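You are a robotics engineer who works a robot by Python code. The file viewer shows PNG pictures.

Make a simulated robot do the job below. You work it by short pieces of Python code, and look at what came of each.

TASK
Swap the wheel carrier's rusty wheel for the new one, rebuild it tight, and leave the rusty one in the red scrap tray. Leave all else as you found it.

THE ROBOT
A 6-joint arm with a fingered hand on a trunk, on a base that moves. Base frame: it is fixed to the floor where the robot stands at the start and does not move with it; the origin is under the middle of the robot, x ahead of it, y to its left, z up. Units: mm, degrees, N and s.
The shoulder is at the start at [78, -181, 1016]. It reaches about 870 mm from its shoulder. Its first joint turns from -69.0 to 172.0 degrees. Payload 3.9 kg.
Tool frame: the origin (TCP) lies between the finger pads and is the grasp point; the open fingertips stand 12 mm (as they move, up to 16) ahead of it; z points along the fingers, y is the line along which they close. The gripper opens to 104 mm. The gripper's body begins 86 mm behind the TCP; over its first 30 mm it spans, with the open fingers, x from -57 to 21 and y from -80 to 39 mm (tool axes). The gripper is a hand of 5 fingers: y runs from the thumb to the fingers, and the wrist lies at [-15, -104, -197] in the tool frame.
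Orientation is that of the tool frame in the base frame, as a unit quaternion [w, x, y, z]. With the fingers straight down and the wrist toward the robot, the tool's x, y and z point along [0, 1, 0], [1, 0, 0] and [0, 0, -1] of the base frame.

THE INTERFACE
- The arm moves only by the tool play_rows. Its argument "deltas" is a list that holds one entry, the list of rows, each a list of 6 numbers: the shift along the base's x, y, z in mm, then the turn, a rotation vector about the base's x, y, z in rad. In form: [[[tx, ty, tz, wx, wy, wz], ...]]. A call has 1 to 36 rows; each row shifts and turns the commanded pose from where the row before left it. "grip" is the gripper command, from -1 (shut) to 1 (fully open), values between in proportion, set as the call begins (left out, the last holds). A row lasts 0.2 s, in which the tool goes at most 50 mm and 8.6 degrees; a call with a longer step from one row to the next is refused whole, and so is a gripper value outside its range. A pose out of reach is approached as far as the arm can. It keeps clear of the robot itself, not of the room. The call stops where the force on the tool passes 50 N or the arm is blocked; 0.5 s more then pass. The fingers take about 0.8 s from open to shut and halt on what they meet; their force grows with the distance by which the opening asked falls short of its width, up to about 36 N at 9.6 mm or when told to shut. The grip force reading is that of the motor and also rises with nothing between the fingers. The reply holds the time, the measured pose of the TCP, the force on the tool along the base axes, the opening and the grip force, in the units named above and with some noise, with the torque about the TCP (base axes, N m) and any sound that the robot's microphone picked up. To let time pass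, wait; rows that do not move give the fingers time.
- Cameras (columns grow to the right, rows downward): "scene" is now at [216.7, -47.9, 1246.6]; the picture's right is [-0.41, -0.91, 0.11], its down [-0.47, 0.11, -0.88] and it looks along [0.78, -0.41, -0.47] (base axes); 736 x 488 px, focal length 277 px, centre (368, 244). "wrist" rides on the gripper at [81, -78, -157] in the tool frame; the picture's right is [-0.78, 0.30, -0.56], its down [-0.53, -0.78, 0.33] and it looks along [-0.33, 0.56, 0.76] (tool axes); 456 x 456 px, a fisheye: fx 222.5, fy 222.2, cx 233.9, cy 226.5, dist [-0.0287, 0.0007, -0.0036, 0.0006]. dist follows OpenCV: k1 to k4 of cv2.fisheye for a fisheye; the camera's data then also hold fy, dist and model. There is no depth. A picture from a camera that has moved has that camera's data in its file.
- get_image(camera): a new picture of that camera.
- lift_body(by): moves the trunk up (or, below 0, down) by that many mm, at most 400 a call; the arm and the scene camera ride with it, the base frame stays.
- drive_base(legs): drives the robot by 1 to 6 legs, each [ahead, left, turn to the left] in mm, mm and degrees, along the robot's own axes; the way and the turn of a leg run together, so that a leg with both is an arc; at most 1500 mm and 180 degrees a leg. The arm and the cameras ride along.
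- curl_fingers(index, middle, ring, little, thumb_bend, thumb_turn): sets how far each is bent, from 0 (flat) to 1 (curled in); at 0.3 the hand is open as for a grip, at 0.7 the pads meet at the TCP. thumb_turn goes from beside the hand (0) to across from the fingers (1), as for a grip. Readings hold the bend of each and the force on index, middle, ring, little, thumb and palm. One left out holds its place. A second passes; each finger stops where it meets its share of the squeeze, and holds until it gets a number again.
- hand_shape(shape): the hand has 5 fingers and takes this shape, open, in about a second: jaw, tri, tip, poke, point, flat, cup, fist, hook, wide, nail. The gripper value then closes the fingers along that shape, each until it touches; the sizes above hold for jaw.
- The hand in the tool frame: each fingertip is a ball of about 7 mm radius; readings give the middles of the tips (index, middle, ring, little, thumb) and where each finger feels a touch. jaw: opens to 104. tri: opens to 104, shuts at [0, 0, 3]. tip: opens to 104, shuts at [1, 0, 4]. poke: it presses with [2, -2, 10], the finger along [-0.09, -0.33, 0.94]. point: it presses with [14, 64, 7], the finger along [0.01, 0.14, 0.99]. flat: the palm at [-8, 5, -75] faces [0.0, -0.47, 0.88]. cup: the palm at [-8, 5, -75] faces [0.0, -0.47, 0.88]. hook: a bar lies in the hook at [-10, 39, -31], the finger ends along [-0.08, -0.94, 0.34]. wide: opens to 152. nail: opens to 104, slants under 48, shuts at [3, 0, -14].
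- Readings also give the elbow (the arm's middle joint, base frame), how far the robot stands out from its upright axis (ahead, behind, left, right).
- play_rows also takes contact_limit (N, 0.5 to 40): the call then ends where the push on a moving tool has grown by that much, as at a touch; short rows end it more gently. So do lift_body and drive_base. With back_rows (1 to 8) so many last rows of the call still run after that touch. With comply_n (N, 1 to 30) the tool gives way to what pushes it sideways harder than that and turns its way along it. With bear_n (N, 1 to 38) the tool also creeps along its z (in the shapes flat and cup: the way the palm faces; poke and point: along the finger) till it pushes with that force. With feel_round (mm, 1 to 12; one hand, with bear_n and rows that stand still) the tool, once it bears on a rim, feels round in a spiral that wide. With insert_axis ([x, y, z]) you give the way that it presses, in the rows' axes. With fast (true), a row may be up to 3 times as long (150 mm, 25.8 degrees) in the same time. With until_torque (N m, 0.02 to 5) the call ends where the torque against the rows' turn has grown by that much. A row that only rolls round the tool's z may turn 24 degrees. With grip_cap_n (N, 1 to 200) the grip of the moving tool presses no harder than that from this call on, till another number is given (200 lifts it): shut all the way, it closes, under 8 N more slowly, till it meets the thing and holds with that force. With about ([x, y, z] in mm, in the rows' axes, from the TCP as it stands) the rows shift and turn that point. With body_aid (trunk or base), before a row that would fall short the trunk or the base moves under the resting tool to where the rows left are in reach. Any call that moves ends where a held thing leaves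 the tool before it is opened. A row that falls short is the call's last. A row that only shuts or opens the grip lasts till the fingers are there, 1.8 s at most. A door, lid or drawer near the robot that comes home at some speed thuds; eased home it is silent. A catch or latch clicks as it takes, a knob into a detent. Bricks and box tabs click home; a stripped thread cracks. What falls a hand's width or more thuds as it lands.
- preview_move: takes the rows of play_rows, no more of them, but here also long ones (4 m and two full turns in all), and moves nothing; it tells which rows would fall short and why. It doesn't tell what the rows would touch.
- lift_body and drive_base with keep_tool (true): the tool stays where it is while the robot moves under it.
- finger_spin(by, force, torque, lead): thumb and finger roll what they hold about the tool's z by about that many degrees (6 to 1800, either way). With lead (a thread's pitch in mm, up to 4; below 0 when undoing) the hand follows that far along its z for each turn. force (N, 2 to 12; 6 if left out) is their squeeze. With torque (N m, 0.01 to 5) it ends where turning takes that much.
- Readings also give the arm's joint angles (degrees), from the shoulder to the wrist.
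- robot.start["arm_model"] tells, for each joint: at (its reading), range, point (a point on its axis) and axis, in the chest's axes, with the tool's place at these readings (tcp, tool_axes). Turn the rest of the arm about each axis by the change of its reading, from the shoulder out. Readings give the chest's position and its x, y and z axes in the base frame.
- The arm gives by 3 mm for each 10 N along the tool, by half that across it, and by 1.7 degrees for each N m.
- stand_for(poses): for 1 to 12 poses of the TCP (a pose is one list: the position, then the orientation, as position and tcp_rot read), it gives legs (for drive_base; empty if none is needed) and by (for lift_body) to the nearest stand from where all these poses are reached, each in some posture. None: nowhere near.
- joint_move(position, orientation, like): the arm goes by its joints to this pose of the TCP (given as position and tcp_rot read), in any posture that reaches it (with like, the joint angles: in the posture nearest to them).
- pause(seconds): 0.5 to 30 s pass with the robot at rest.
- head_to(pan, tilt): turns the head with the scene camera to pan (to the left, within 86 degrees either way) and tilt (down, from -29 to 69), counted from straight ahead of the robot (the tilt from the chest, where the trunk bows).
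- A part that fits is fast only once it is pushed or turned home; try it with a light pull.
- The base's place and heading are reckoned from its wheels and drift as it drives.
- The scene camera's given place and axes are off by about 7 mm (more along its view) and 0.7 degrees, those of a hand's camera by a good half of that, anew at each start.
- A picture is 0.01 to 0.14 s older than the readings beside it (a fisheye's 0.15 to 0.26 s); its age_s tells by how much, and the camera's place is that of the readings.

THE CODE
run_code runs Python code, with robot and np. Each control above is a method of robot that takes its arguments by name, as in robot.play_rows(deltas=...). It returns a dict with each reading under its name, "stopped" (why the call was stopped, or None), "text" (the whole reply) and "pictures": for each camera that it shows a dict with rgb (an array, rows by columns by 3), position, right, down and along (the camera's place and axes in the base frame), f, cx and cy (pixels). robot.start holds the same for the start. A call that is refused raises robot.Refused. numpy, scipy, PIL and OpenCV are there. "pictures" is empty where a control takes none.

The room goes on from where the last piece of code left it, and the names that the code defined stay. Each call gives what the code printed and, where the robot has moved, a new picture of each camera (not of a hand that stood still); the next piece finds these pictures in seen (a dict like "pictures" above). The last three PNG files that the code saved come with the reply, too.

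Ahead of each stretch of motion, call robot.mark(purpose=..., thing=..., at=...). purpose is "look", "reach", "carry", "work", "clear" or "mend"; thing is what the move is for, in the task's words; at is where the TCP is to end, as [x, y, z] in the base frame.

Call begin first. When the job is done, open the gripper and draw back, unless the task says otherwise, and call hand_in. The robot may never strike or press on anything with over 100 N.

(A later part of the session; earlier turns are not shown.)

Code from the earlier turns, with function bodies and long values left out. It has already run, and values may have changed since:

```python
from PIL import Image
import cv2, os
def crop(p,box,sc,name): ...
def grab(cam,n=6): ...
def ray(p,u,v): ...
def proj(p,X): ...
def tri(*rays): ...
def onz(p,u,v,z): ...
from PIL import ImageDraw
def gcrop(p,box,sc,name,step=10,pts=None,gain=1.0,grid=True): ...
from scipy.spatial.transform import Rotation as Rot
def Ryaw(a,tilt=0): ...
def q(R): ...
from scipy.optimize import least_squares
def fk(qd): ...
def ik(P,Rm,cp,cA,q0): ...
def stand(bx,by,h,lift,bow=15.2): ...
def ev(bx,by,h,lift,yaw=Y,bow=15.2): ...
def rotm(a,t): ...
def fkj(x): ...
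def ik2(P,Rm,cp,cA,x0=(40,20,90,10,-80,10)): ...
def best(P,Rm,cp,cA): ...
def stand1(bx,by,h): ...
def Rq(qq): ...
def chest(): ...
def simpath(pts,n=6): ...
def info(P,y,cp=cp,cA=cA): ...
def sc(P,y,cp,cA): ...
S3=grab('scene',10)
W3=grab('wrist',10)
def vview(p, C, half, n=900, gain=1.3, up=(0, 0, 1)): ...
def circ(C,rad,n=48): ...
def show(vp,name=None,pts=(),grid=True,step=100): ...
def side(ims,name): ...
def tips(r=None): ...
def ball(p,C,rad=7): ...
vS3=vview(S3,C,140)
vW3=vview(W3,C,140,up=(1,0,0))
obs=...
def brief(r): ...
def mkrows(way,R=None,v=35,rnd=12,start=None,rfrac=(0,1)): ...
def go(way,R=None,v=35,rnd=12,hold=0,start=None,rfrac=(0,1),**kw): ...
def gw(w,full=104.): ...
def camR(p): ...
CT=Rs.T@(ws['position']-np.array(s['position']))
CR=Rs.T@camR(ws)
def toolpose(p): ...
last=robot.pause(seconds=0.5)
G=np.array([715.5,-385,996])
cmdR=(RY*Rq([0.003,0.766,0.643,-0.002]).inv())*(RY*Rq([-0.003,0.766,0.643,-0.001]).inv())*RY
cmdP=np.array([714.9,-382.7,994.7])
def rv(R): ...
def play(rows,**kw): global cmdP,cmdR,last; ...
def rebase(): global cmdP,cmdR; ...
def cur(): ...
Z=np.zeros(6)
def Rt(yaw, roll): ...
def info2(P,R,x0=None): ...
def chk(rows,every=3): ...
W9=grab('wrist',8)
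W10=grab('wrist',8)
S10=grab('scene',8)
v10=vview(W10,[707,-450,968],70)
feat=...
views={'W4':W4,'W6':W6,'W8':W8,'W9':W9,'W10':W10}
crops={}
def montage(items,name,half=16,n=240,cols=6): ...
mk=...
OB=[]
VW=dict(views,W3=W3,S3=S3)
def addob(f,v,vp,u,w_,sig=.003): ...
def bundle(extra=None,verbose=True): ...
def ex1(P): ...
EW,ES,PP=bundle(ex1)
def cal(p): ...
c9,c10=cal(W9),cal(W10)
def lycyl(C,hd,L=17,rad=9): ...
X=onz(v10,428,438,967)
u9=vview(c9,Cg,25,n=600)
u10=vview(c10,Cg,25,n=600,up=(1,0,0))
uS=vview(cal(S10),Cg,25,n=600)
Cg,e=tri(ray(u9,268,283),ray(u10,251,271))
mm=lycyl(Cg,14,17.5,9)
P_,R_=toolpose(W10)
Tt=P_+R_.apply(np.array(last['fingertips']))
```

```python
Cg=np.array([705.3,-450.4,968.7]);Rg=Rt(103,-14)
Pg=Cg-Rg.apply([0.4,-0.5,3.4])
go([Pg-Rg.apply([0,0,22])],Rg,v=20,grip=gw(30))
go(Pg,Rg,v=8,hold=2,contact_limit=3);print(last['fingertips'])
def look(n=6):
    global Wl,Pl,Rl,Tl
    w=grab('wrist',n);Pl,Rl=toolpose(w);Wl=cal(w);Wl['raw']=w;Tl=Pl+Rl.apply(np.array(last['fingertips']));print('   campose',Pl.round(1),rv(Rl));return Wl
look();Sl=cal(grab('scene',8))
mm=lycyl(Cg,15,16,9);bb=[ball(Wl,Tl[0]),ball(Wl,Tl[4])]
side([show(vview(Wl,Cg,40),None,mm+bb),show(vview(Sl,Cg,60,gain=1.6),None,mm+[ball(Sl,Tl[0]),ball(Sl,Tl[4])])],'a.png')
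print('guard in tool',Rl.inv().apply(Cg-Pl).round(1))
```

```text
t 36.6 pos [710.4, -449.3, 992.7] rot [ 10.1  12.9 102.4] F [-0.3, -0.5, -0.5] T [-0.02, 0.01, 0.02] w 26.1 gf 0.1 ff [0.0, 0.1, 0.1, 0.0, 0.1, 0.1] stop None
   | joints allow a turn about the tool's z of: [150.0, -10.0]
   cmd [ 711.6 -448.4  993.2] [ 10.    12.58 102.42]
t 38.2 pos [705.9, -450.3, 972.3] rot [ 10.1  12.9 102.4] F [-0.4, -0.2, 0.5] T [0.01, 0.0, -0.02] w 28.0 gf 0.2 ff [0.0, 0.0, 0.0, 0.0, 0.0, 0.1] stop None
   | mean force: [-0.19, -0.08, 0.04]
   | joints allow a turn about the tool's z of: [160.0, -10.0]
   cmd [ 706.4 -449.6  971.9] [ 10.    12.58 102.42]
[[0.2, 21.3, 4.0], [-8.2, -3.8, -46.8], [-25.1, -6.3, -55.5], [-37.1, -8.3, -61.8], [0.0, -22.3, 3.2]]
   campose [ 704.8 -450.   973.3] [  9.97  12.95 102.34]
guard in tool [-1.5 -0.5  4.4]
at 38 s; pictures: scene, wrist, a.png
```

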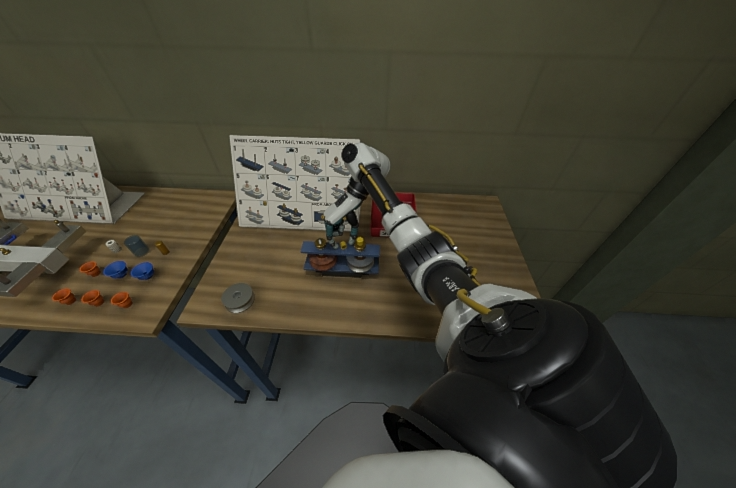

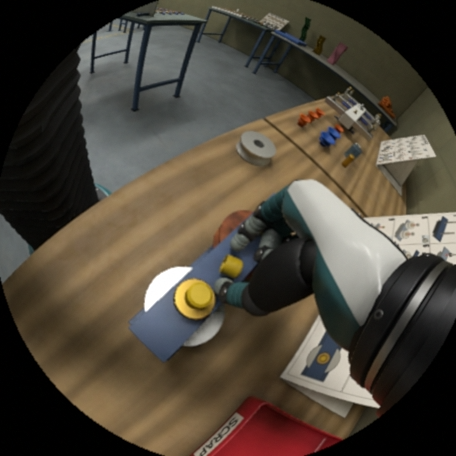

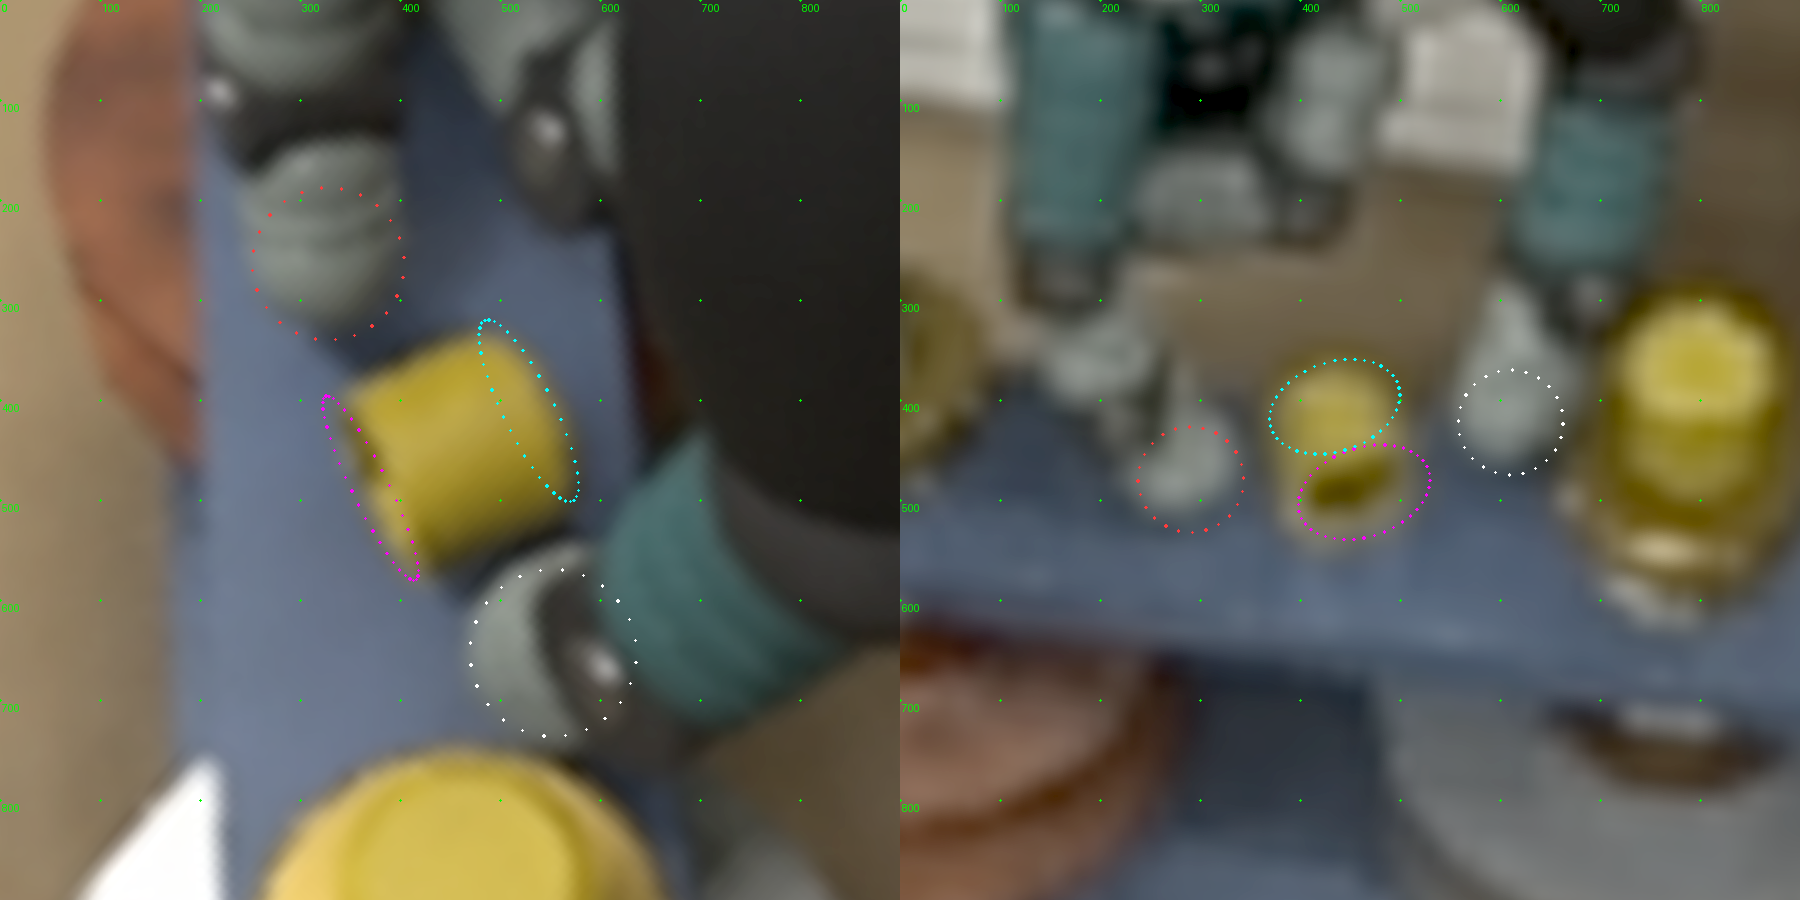

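```python
go(cmdP+cmdR.apply([-1.8,0,0])+[0,0,-2.2],Rg,v=1.5,contact_limit=2)
play([Z]*3,grip=-1,grip_cap_n=4);print(last['fingertips'])
look();Sl=cal(grab('scene',8));bb=[ball(Wl,Tl[0]),ball(Wl,Tl[4])]
side([show(vview(Wl,Cg,40),None,mm+bb),show(vview(Sl,Cg,60,gain=1.6),None,mm+[ball(Sl,Tl[0]),ball(Sl,Tl[4])])],'a.png')
```

```text
t 39.4 pos [707.5, -449.9, 968.7] rot [ 10.   13.  102.4] F [-0.1, -0.3, -0.2] T [0.04, 0.01, -0.01] w 28.0 gf 0.1 ff [0.0, 0.0, 0.1, 0.1, 0.0, 0.0] stop None
   | joints allow a turn about the tool's z of: [160.0, -10.0]
   cmd [ 708.1 -449.2  969.3] [ 10.    12.58 102.42]
t 41.1 pos [707.6, -450.0, 968.7] rot [ 10.   13.  102.4] F [0.1, -0.2, -0.8] T [0.01, 0.0, 0.0] w 12.2 gf 3.8 ff [4.6, 0.1, 0.1, 0.1, 4.7, 0.0] stop None
   | mean force: [-0.05, 0.01, 0.31]
   | touch: [[0.2, 7.8, 4.5], -, -, -, [0.1, -8.0, 2.2]]
   | joints allow a turn about the tool's z of: [160.0, -10.0]
   cmd [ 708.1 -449.2  969.3] [ 10.    12.58 102.42]
[[-0.8, 13.0, 3.7], [-8.0, -4.0, -52.8], [-25.7, -6.5, -61.4], [-36.0, -8.4, -67.1], [0.8, -13.8, 3.3]]
   campose [ 707.1 -449.2  969.6] [ 10.08  12.8  102.26]
at 41 s; pictures: scene, wrist, a.png
```

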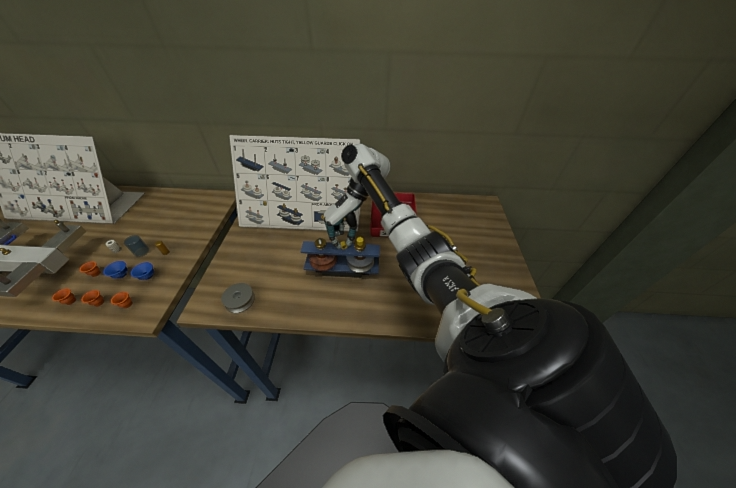

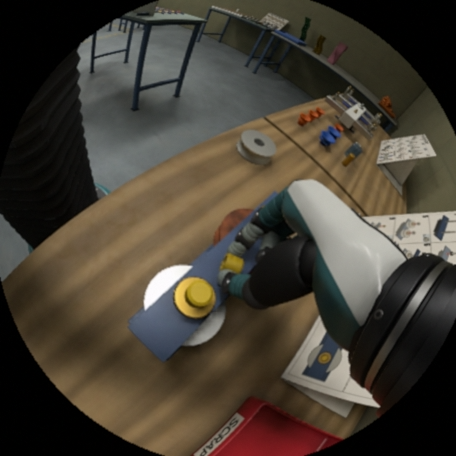

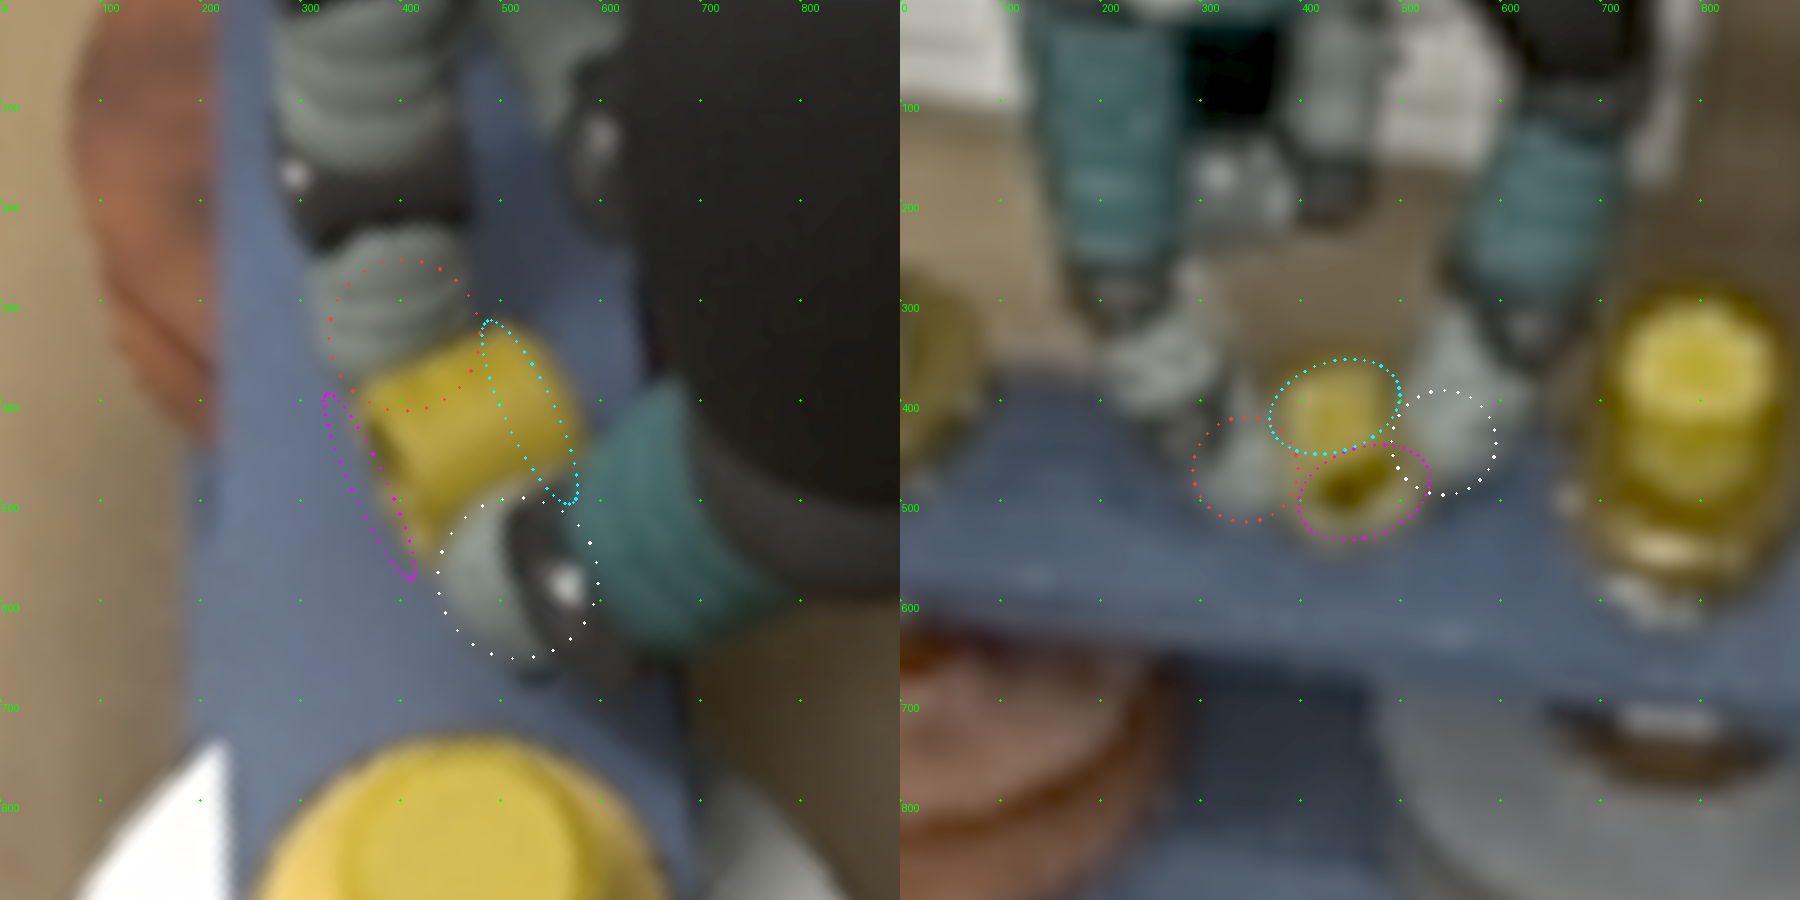

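```python
Y=-9.5;RY=Ryaw(Y);th=np.radians(Y);U=np.array([np.cos(th),np.sin(th),0]);V=np.array([-np.sin(th),np.cos(th),0])
def uv(u,v,z): return u*U+v*V+np.array([0,0,z])
def touv(P): return np.array([np.dot(P,U),np.dot(P,V),P[2]]).round(1)
cp,cA=chest()
vs_=list(range(-100,-721,-55));print('    ',vs_)
for u in(600,640,680,770,860):
    print(u,['%d/%d'%info2(uv(u,v,858),RY)[1:3] for v in vs_])
cS=cal(S3)
uu,vv=np.meshgrid(np.linspace(150,-950,1100),np.linspace(1200,500,700))
X=vv.ravel()[:,None]*U+uu.ravel()[:,None]*V+[0,0,851]
m_=proj(cS,X).astype(np.float32).reshape(700,1100,2)
im=Image.fromarray(cv2.remap(cS['rgb'],m_[...,0],m_[...,1],cv2.INTER_CUBIC));d=ImageDraw.Draw(im)
for v in range(100,-951,-100):
    d.text((150-v,2),str(v),fill=(0,255,0))
    for u in range(500,1201,100): d.ellipse([150-v-1,1200-u-1,150-v+1,1200-u+1],fill=(0,255,0));d.text((2,1200-u),str(u),fill=(0,255,0))
im.save('a.png')
```

```text
[-100, -155, -210, -265, -320, -375, -430, -485, -540, -595, -650, -705]
600 ['-1/112', '0/122', '3/124', '6/122', '12/119', '20/114', '23/103', '20/84', '15/54', '-50/5', '-50/14', '-50/29']
640 ['4/107', '6/122', '8/128', '13/128', '19/125', '27/118', '27/104', '24/82', '18/48', '-50/12', '-50/15', '-50/27']
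680 ['8/99', '10/119', '14/129', '18/132', '25/129', '33/122', '32/107', '28/83', '21/46', '-50/21', '-50/5', '-50/19']
770 ['17/57', '19/93', '23/115', '28/128', '35/134', '42/131', '46/118', '42/96', '36/65', '14/13', '-50/10', '-50/5']
860 ['-50/24', '-50/0', '30/66', '34/93', '40/110', '47/119', '53/118', '56/108', '57/90', '46/68', '35/45', '25/27']
at 41 s; pictures: a.png
```

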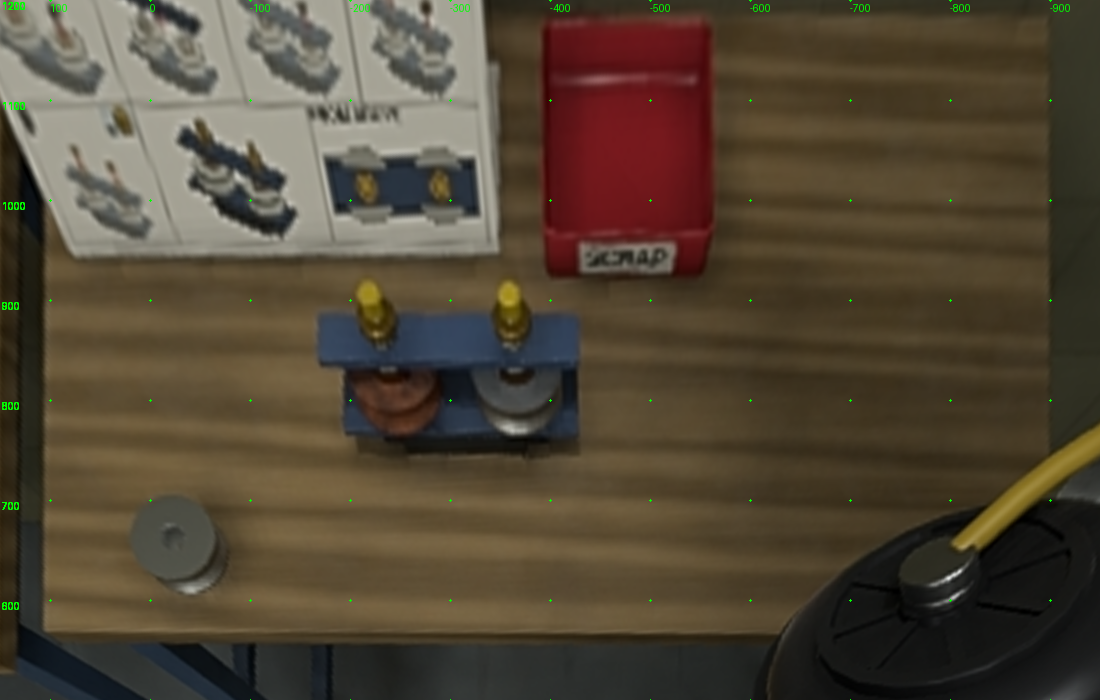

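```python
a_tool=Rl.inv().apply([np.cos(np.radians(15)),np.sin(np.radians(15)),0])
Rp=Rt(52,66);print(Rp.apply(a_tool).round(2))
spotGL=uv(608,-280,0);Pp=spotGL+[0,0,885]
rows=mkrows([cmdP-cmdR.apply([0,0,50]),uv(660,-300,1010),Pp],Rp,v=35,rnd=40,rfrac=(.15,.95));chk(rows,2)
print(robot.preview_move(deltas=[[[float(v) for v in x] for x in rows]])['text'])
```

```text
[ 0.16 -0.08  0.98]
[ 708. -449.  971.] [  39.   34.   64.   68. -107.  -63.] 8 65
[ 711. -449.  981.] [  40.   34.   64.   68. -108.  -62.] 7 65
[ 715. -447. 1001.] [  40.   35.   67.   69. -109.  -60.] 6 69
[ 699. -439. 1016.] [  32.   38.   84.   71. -105.  -50.] 10 86
[ 668. -428. 1014.] [ 20.  40. 103.  65. -97. -39.] 18 87
[ 635. -417. 1012.] [ 11.  34. 120.  47. -94. -32.] 21 73
[ 604. -405.  998.] [  5.  13. 128.  14. -96. -41.] 16 72
[ 586. -396.  969.] [ -2.  -8. 125. -15. -78. -54.] 15 97
[ 575. -389.  940.] [-10. -20. 117. -35. -53. -50.] 3 101
[ 565. -383.  915.] [-15. -21. 105. -62. -36. -24.] 2 64
[ 558. -379.  896.] [-16. -19.  95. -86. -34.   3.] 4 65
[ 554. -377.  886.] [-16. -18.  92. -94. -35.  13.] 5 71
rows 24 margin 1 sv 62 end [-16. -17.  91. -95. -35.  13.]
would fall short: row 15, 16, 17, 18, 19, 20, 21, 22, 23 (row 15: the arm would meet the robot's body; short by 16.0 mm and 6.0 degrees; no clear posture reaches the last pose from here; it does with the base 71.0 mm ahead and 71.0 to the left; it does with the tool turned by [10.0, 6.0, 10.0] degrees about the base axes; with body_aid the robot looks for a place from which the rows are in reach)
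fingertips at the last pose, as now bent (base frame): [[564.0, -369.0, 883.0], [515.0, -353.0, 914.0], [513.0, -355.0, 932.0], [511.0, -355.0, 945.0], [547.0, -390.0, 883.0]]
at 41 s; pictures: scene, wrist
```

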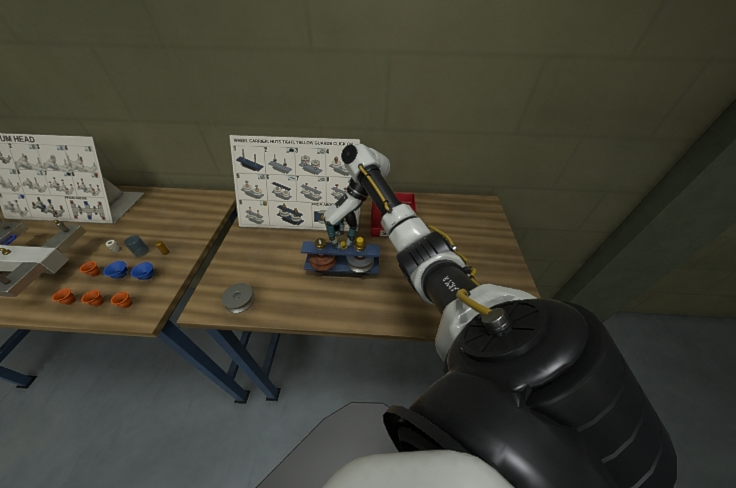

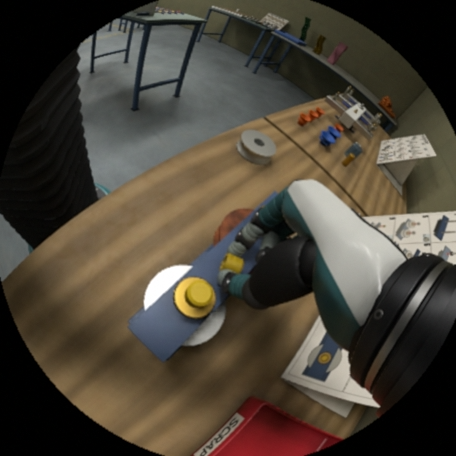

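```python
import io,contextlib
def prev(rows): return robot.preview_move(deltas=[[[float(v) for v in x] for x in rows]])['text']
for (u,v) in[(620,-280),(660,-280),(620,-545),(660,-545),(640,-400)]:
    for yaw in(40,60,90,105):
        Rp=Rt(yaw,62);Pp=uv(u,v,862)
        rows=mkrows([cmdP-cmdR.apply([0,0,50]),uv(680,(v-330)/2,1010),Pp+[0,0,25],Pp],Rp,v=35,rnd=40,rfrac=(.15,.9))
        with contextlib.redirect_stdout(io.StringIO()): w,sv=chk(rows,0)
        t=prev(rows).split('\n')[0][:95] if w>0 else ''
        print(u,v,yaw,round(w),round(sv),touv(Pp+Rp.apply(CT)),t)
```

```text
620 -280 40 2 65 [ 433.9 -225.7  863.4] would fall short: row 15, 16, 17, 18, 19, 20, 21, 22, 23, 24, 25 (row 15: the arm would meet th
620 -280 60 5 48 [ 426.6 -292.6  863.4] would fall short: row 14, 15, 16, 17, 18, 19, 20, 21 (row 14: the arm would meet the robot's bo
620 -280 90 6 65 [ 458.8 -387.6  863.4] would fall short: row 16, 17, 18, 19, 20 (row 16: the arm would meet the robot's body; short by
620 -280 105 6 63 [ 492.1 -425.7  863.4] every row is in reach
660 -280 40 6 65 [ 473.9 -225.7  863.4] would fall short: row 16, 17, 18, 19, 20, 21, 22, 23, 25 (row 16: the arm would meet the robot'
660 -280 60 6 51 [ 466.6 -292.6  863.4] would fall short: row 15, 16, 17, 18, 19, 20, 21 (row 15: the arm would meet the robot's body; 
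660 -280 90 6 65 [ 498.8 -387.6  863.4] every row is in reach
660 -280 105 6 64 [ 532.1 -425.7  863.4] every row is in reach
620 -545 40 -50 0 [ 433.9 -490.7  863.4] 
620 -545 60 -50 4 [ 426.6 -557.6  863.4] 
620 -545 90 -50 1 [ 458.8 -652.6  863.4] 
620 -545 105 -77 0 [ 492.1 -690.7  863.4] 
660 -545 40 -50 8 [ 473.9 -490.7  863.4] 
660 -545 60 -50 4 [ 466.6 -557.6  863.4] 
660 -545 90 -50 1 [ 498.8 -652.6  863.4] 
660 -545 105 -115 0 [ 532.1 -690.7  863.4] 
640 -400 40 6 46 [ 453.9 -345.7  863.4] would fall short: row 18, 19, 20, 21, 22, 23 (row 18: the arm would meet the robot's body; shor
640 -400 60 6 32 [ 446.6 -412.6  863.4] every row is in reach
640 -400 90 -50 0 [ 478.8 -507.6  863.4] 
640 -400 105 -50 0 [ 512.1 -545.7  863.4]
at 41 s; pictures: scene, wrist
```

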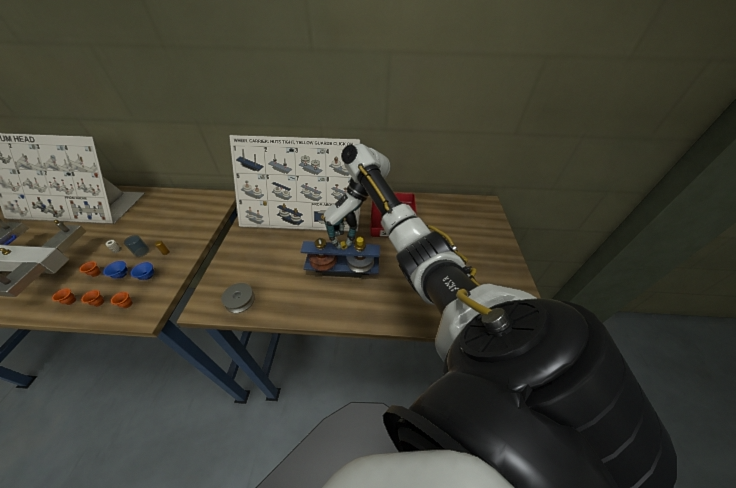

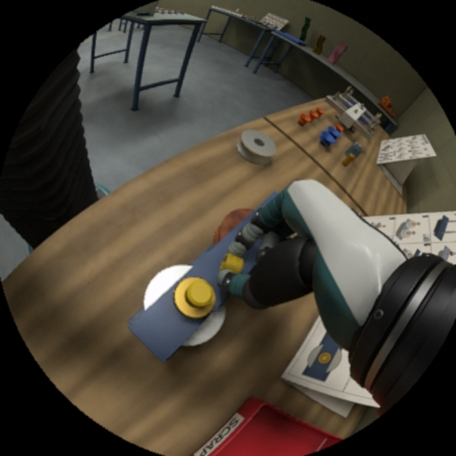

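```python
Rp=Rt(107,62);spotGL=uv(620,-265,0);Pp=spotGL+[0,0,880]
rows=mkrows([cmdP-cmdR.apply([0,0,50]),uv(680,-295,1010),Pp+[0,0,25],Pp],Rp,v=30,rnd=40,rfrac=(.15,.9))
chk(rows,0);t=prev(rows+[[0,0,-22,0,0,0]]).split('\n')[0];print(t)
if t.startswith('every'):
    robot.mark(purpose="mend",thing="left yellow guard",at=[float(x) for x in spotGL+[0,0,862]])
    play(rows+[Z]);print(last['fingertips'])
    look();Sl=cal(grab('scene',8));Cc=Pl+Rl.apply([0,0,3.4])
    side([show(vview(Wl,Cc,45),None,[circ(Cc+[0,0,8],9),circ(Cc-[0,0,8],9)]),show(vview(Sl,Cc,90,gain=1.6))],'a.png')
```

```text
rows 21 margin 6 sv 65 end [ -22.    9.  117.   37.  -31. -104.]
every row is in reach
t 46.3 pos [567.1, -364.3, 879.4] rot [-42.4 -57.2  95.1] F [0.3, 0.2, -0.9] T [0.02, 0.03, -0.03] w 11.9 gf 4.0 ff [4.1, 0.1, 0.0, 0.0, 4.1, 0.0] stop None
   | touch: [[0.2, 7.7, 4.5], -, -, -, [-0.8, -7.9, 2.8]]
   | joints allow a turn about the tool's z of: [30.0, -40.0]
   cmd [ 567.8 -363.7  880. ] [-42.27 -57.12  95.07]
[[-0.8, 13.0, 3.7], [-8.1, -4.2, -55.5], [-24.9, -6.4, -61.9], [-35.3, -6.9, -68.1], [-1.3, -13.9, 3.3]]
   campose [ 565.7 -363.3  879.9] [-42.28 -56.95  95.05]
at 46 s; pictures: scene, wrist, a.png
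```

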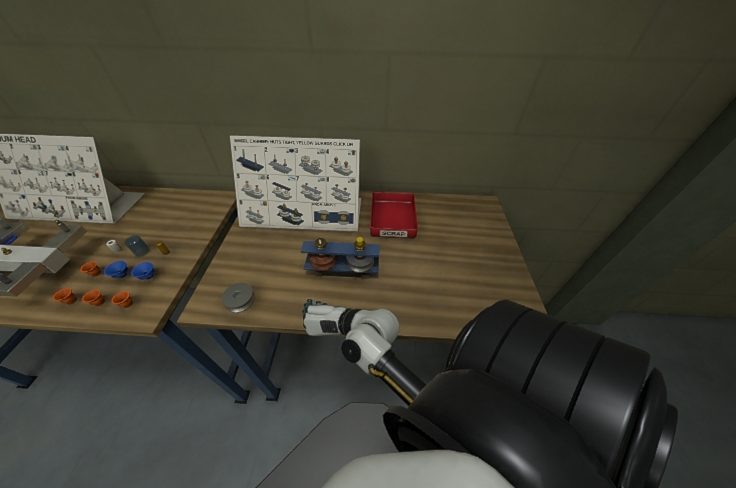

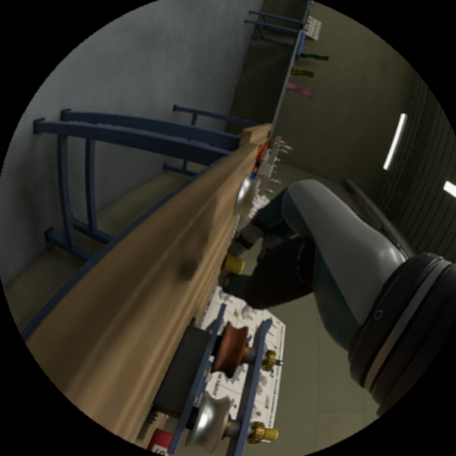

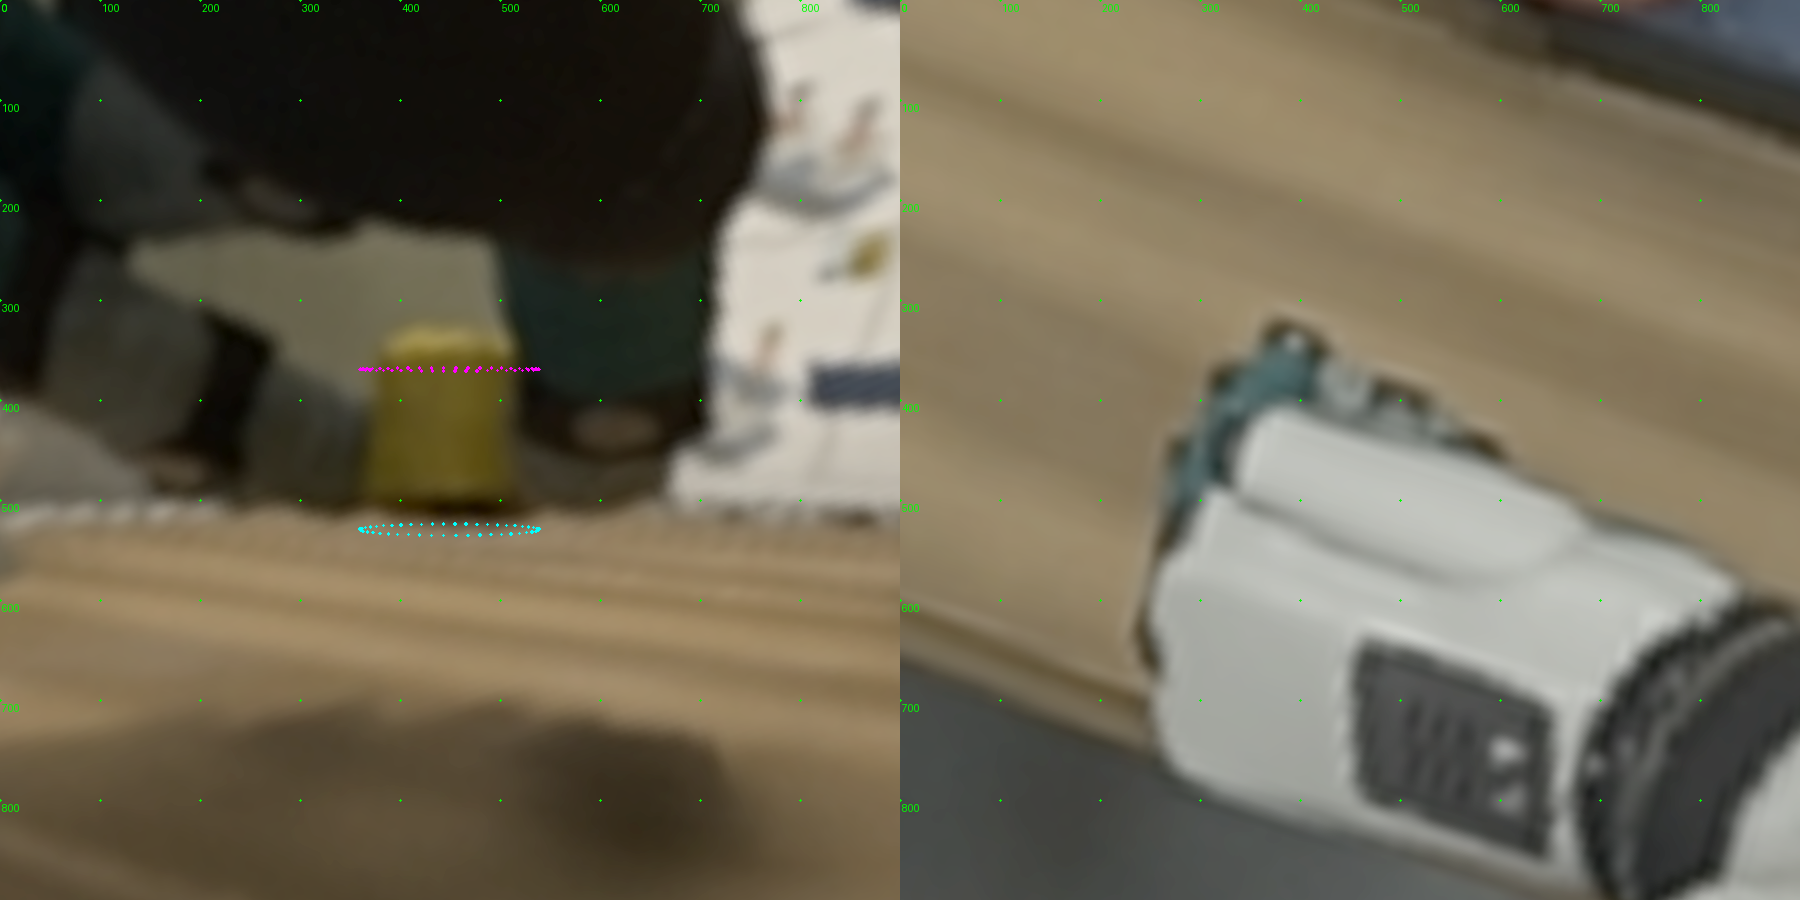

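```python
W11=grab('wrist',16);c11=cal(W11)
def elev(p,name,u0=767.4,vr=(-200,-440),zr=(840,1010),sc=6,gain=1.4):
    vv,zz=np.meshgrid(np.arange(vr[0],vr[1],-1/sc),np.arange(zr[1],zr[0],-1/sc))
    X=u0*U+vv.ravel()[:,None]*V+zz.ravel()[:,None]*np.array([0,0,1.])
    m_=proj(p,X).astype(np.float32).reshape(*vv.shape,2)
    a=cv2.remap(p['rgb'],m_[...,0],m_[...,1],cv2.INTER_CUBIC);im=Image.fromarray((255*(a/255.)**(1/gain)).astype(np.uint8));d=ImageDraw.Draw(im)
    for z in range(zr[0],zr[1],10):
        d.text((2,(zr[1]-z)*sc-5),str(z),fill=(255,0,0))
        for v in range(vr[0],vr[1],-10): x=(vr[0]-v)*sc;y=(zr[1]-z)*sc;d.ellipse([x-1,y-1,x+1,y+1],fill=(0,255,0))
    for v in range(vr[0],vr[1],-20): d.text(((vr[0]-v)*sc-10,2),str(v),fill=(255,0,0))
    im.save(name)
elev(c11,'a.png');print(touv(c11['position']),touv(PP['capL']),touv(PP['capR']))
```

```text
[ 494.4 -417.3  882.8] [ 767.2 -262.9  996.3] [ 767.5 -374.2  996.3]
at 46 s; pictures: a.png
```

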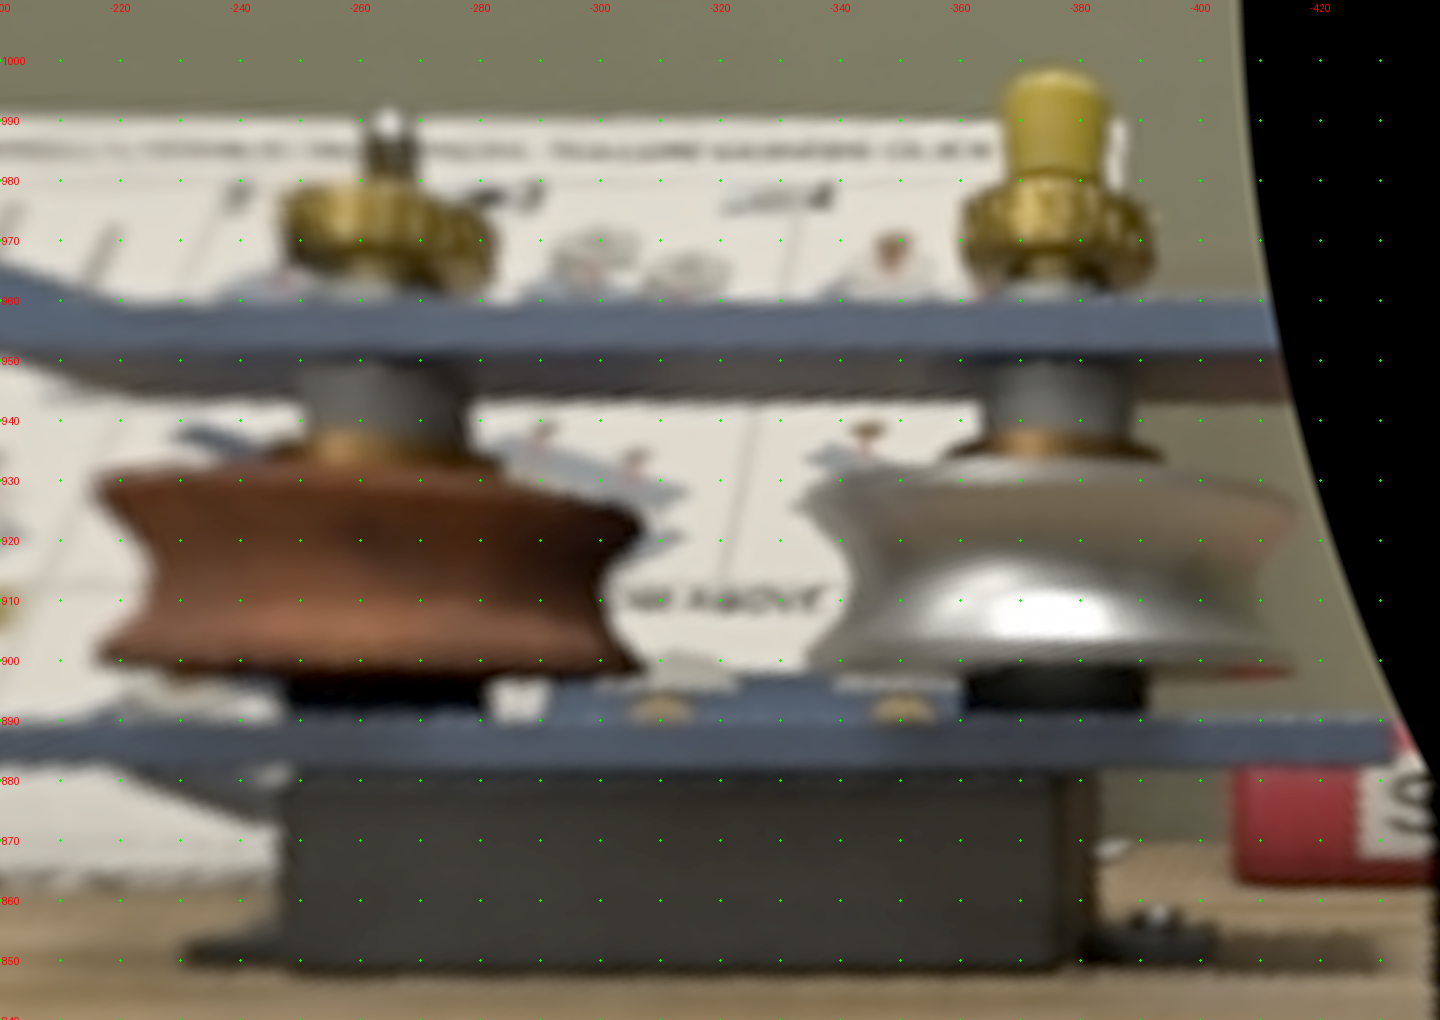

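```python
play([[0,0,-5,0,0,0]]*2+[[0,0,-2,0,0,0]]*7,contact_limit=1.5)
look();Cc=Pl+Rl.apply([0,0,3.4]);print(Cc)
show(vview(Wl,Cc,45,gain=1.7),'a.png',[circ(Cc+[0,0,8],9),circ(Cc-[0,0,8],9)])
```

```text
t 48.7 pos [569.4, -364.7, 858.5] rot [-42.4 -57.3  95. ] F [0.4, 0.3, 0.0] T [0.0, -0.01, 0.02] w 13.3 gf 4.0 ff [4.5, 0.0, 0.0, 0.0, 4.4, 0.0] stop stopped in row 9: the force on the tool changed by as much as was asked; the commanded pose now lies on the row's line, as far along as the tool got
   | touch: [[1.1, 8.3, 4.0], -, -, -, [-0.2, -8.8, 3.3]]
   | joints allow a turn about the tool's z of: [20.0, -40.0]
   | stopped in row 9: the force on the tool changed by as much as was asked; the commanded pose now lies on the row's line, as far along as the tool got
   cmd [ 569.4 -364.7  858.5] [-42.45 -57.28  95.04]
   campose [ 566.9 -364.   859.6] [-42.28 -57.03  95.03]
[ 569.76411015 -363.1004339   857.97829096]
at 49 s; pictures: scene, wrist, a.png
```

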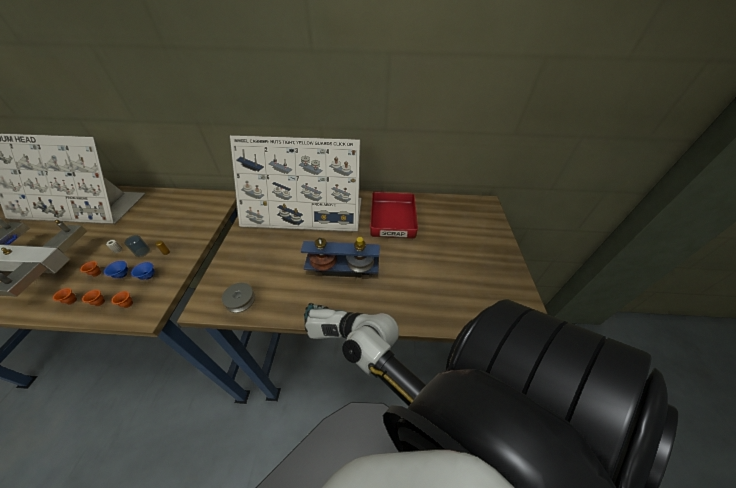

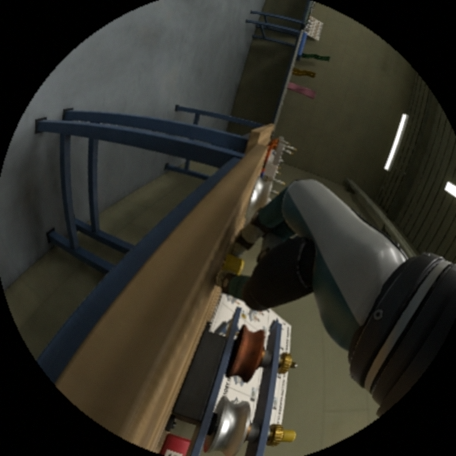

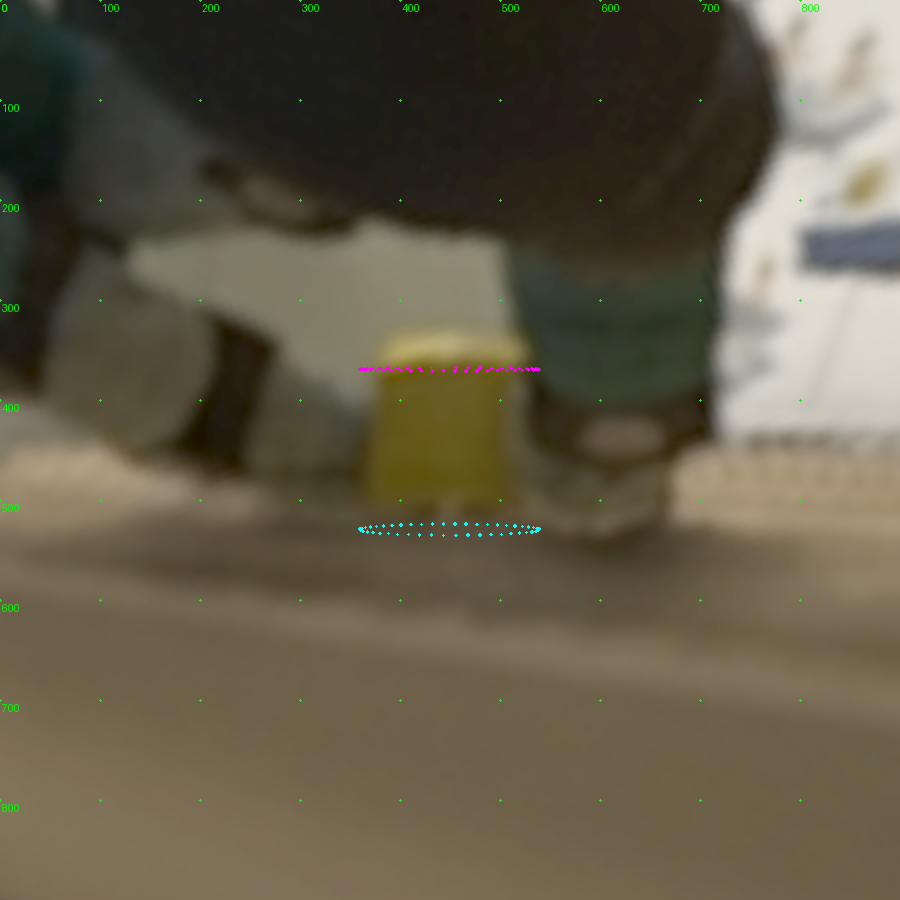

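```python
robot.mark(purpose="clear",thing="left yellow guard",at=[float(x) for x in cmdP+[-15,-5,40]])
play([Z]*2,grip=gw(36))
look();Cc=Pl+Rl.apply([0,0,3.4])
show(vview(Wl,Cc,45,gain=1.7),'a.png')
SL=np.array([713.3,-385.9,0]);SR=np.array([695.2,-495.7,0])
rows=mkrows([cmdP+[-5,-2,50],uv(690,-330,1030),SR+[0,0,1035]],RY,v=35,rnd=50,rfrac=(.12,1));chk(rows,3);print(prev(rows))
```

```text
t 50.4 pos [569.3, -365.0, 858.5] rot [-42.4 -57.3  95. ] F [0.0, -0.1, 1.6] T [-0.02, -0.02, 0.01] w 35.9 gf 3.1 ff [0.2, 0.0, 0.0, 0.1, 0.8, 0.0] stop None
   | mean force: [-0.09, 0.11, 0.61]
   | touch: [-, -, -, -, [4.9, -26.5, 10.2]]
   | joints allow a turn about the tool's z of: [20.0, -40.0]
   cmd [ 569.4 -364.7  858.5] [-42.45 -57.28  95.04]
   campose [ 566.9 -364.2  859.6] [-42.33 -57.    95.04]
[ 569. -365.  859.] [ -21.    9.  113.   42.  -28. -108.] 31 77
[ 568. -365.  873.] [ -22.    9.  115.   39.  -29. -105.] 29 82
[ 567. -368.  900.] [-22.   6. 120.  29. -31. -93.] 24 96
[ 577. -381.  932.] [-22.   3. 124.  12. -33. -70.] 20 112
[ 594. -401.  966.] [-18.   2. 126.  -5. -41. -41.] 18 103
[ 612. -422. 1000.] [-11.   3. 128. -16. -57. -16.] 16 94
[ 636. -446. 1025.] [ -2.   9. 127. -18. -76.   6.] 17 87
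[ 663. -469. 1033.] [  5.  18. 123. -12. -90.  26.] 21 83
[ 684. -486. 1034.] [ 10.  25. 118.  -4. -98.  41.] 17 80
[ 694. -495. 1035.] [  12.   28.  115.    1. -101.   48.] 14 79
rows 29 margin 14 sv 77 end [  12.   29.  115.    2. -101.   48.]
every row is in reach
fingertips at the last pose, as now bent (base frame): [[715.0, -498.0, 1033.0], [688.0, -504.0, 1085.0], [682.0, -519.0, 1094.0], [679.0, -530.0, 1100.0], [669.0, -491.0, 1033.0]]
at 50 s; pictures: scene, wrist, a.png
```

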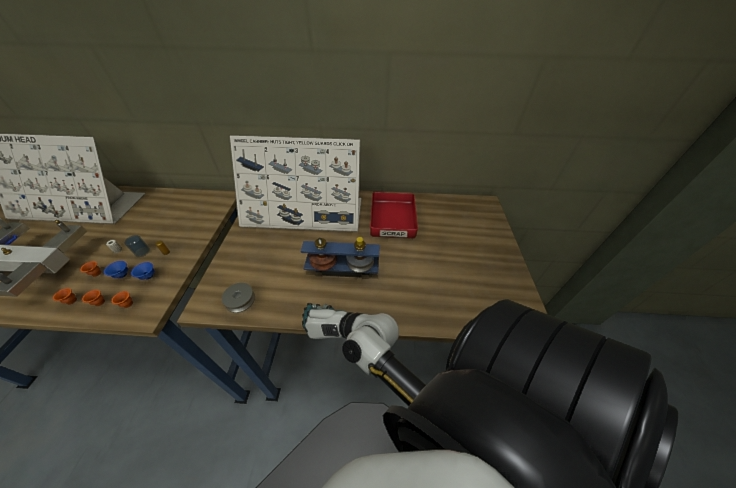

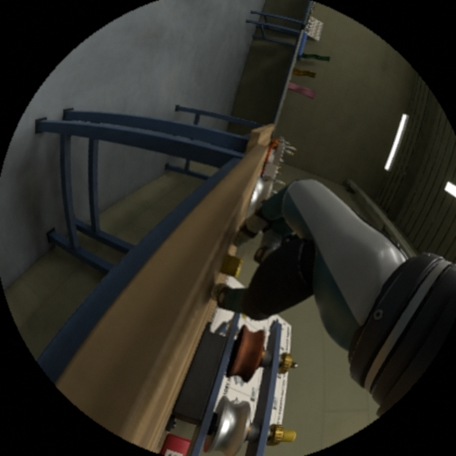

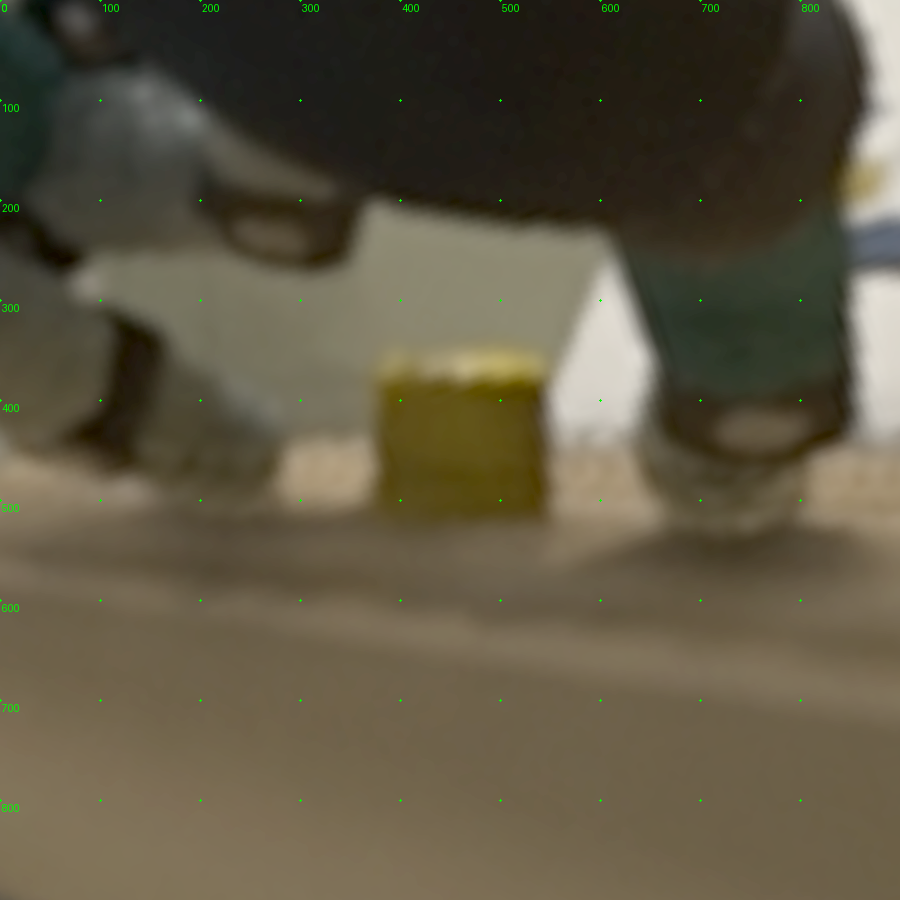

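```python
W12=Wl['raw'];GL=Cc.copy()
robot.mark(purpose="reach",thing="right yellow guard",at=[695,-496,993])
play(rows)
last=robot.hand_shape(shape='tri');brief(last);print(last['fingertips'])
go(SR+[0,0,1018],RY,v=10,grip=gw(40),hold=4);print(last['fingertips'])
look();G=SR+[0,0,995.5]
mR=[circ(G,8.5),circ(G-[0,0,16.5],8.5),circ(G-[0,0,19.5],15.5),circ(G-[0,0,29.5],15.5)]
def bl(): return [ball(Wl,Tl[i]) for i in(0,1,4)]
show(vview(Wl,G,55),'a.png',mR+bl())
```

```text
t 51.5 pos [566.6, -364.9, 860.5] rot [-42.1 -57.2  95. ] F [0.5, 0.1, 0.2] T [0.0, 0.01, 0.0] w 35.9 gf 0.0 ff [0.1, 0.0, 0.0, 0.0, 0.0, 0.1] stop stopped in row 3: the held thing left the tool; the commanded pose is now the measured one
   | joints allow a turn about the tool's z of: [30.0, -40.0]
   | stopped in row 3: the held thing left the tool; the commanded pose is now the measured one
   cmd [ 566.6 -364.9  860.5] [-42.13 -57.15  95.  ]
t 52.4 pos [568.3, -365.8, 862.4] rot [-42.3 -57.2  94.8] F [0.3, 1.3, 0.6] T [0.03, 0.02, -0.01] w 97.5 gf 0.1 ff [1.0, 0.0, 0.0, 0.0, 0.0, 0.1] stop None
   | touch: [[9.9, 55.2, 6.9], -, -, -, -]
[[4.4, 54.8, 3.3], [-9.0, 55.6, 4.3], [-25.2, -7.2, -54.9], [-35.9, -7.5, -62.2], [0.3, -59.5, 2.0]]
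Traceback (most recent call last):
  File "code44", line 6, in <module>
    go(SR+[0,0,1018],RY,v=10,grip=gw(40),hold=4);print(last['fingertips'])
    ~~^^^^^^^^^^^^^^^^^^^^^^^^^^^^^^^^^^^^^^^^^^
  File "code19", line 30, in go
    return play(mkrows(way,R,v,rnd,start,rfrac)+[np.zeros(6)]*hold,**kw)
  File "code24", line 9, in play
    last=robot.play_rows(deltas=[rows],**kw)
Refused: the rows must be a list of 1 to 36 entries
at 52 s; pictures: scene, wrist
```

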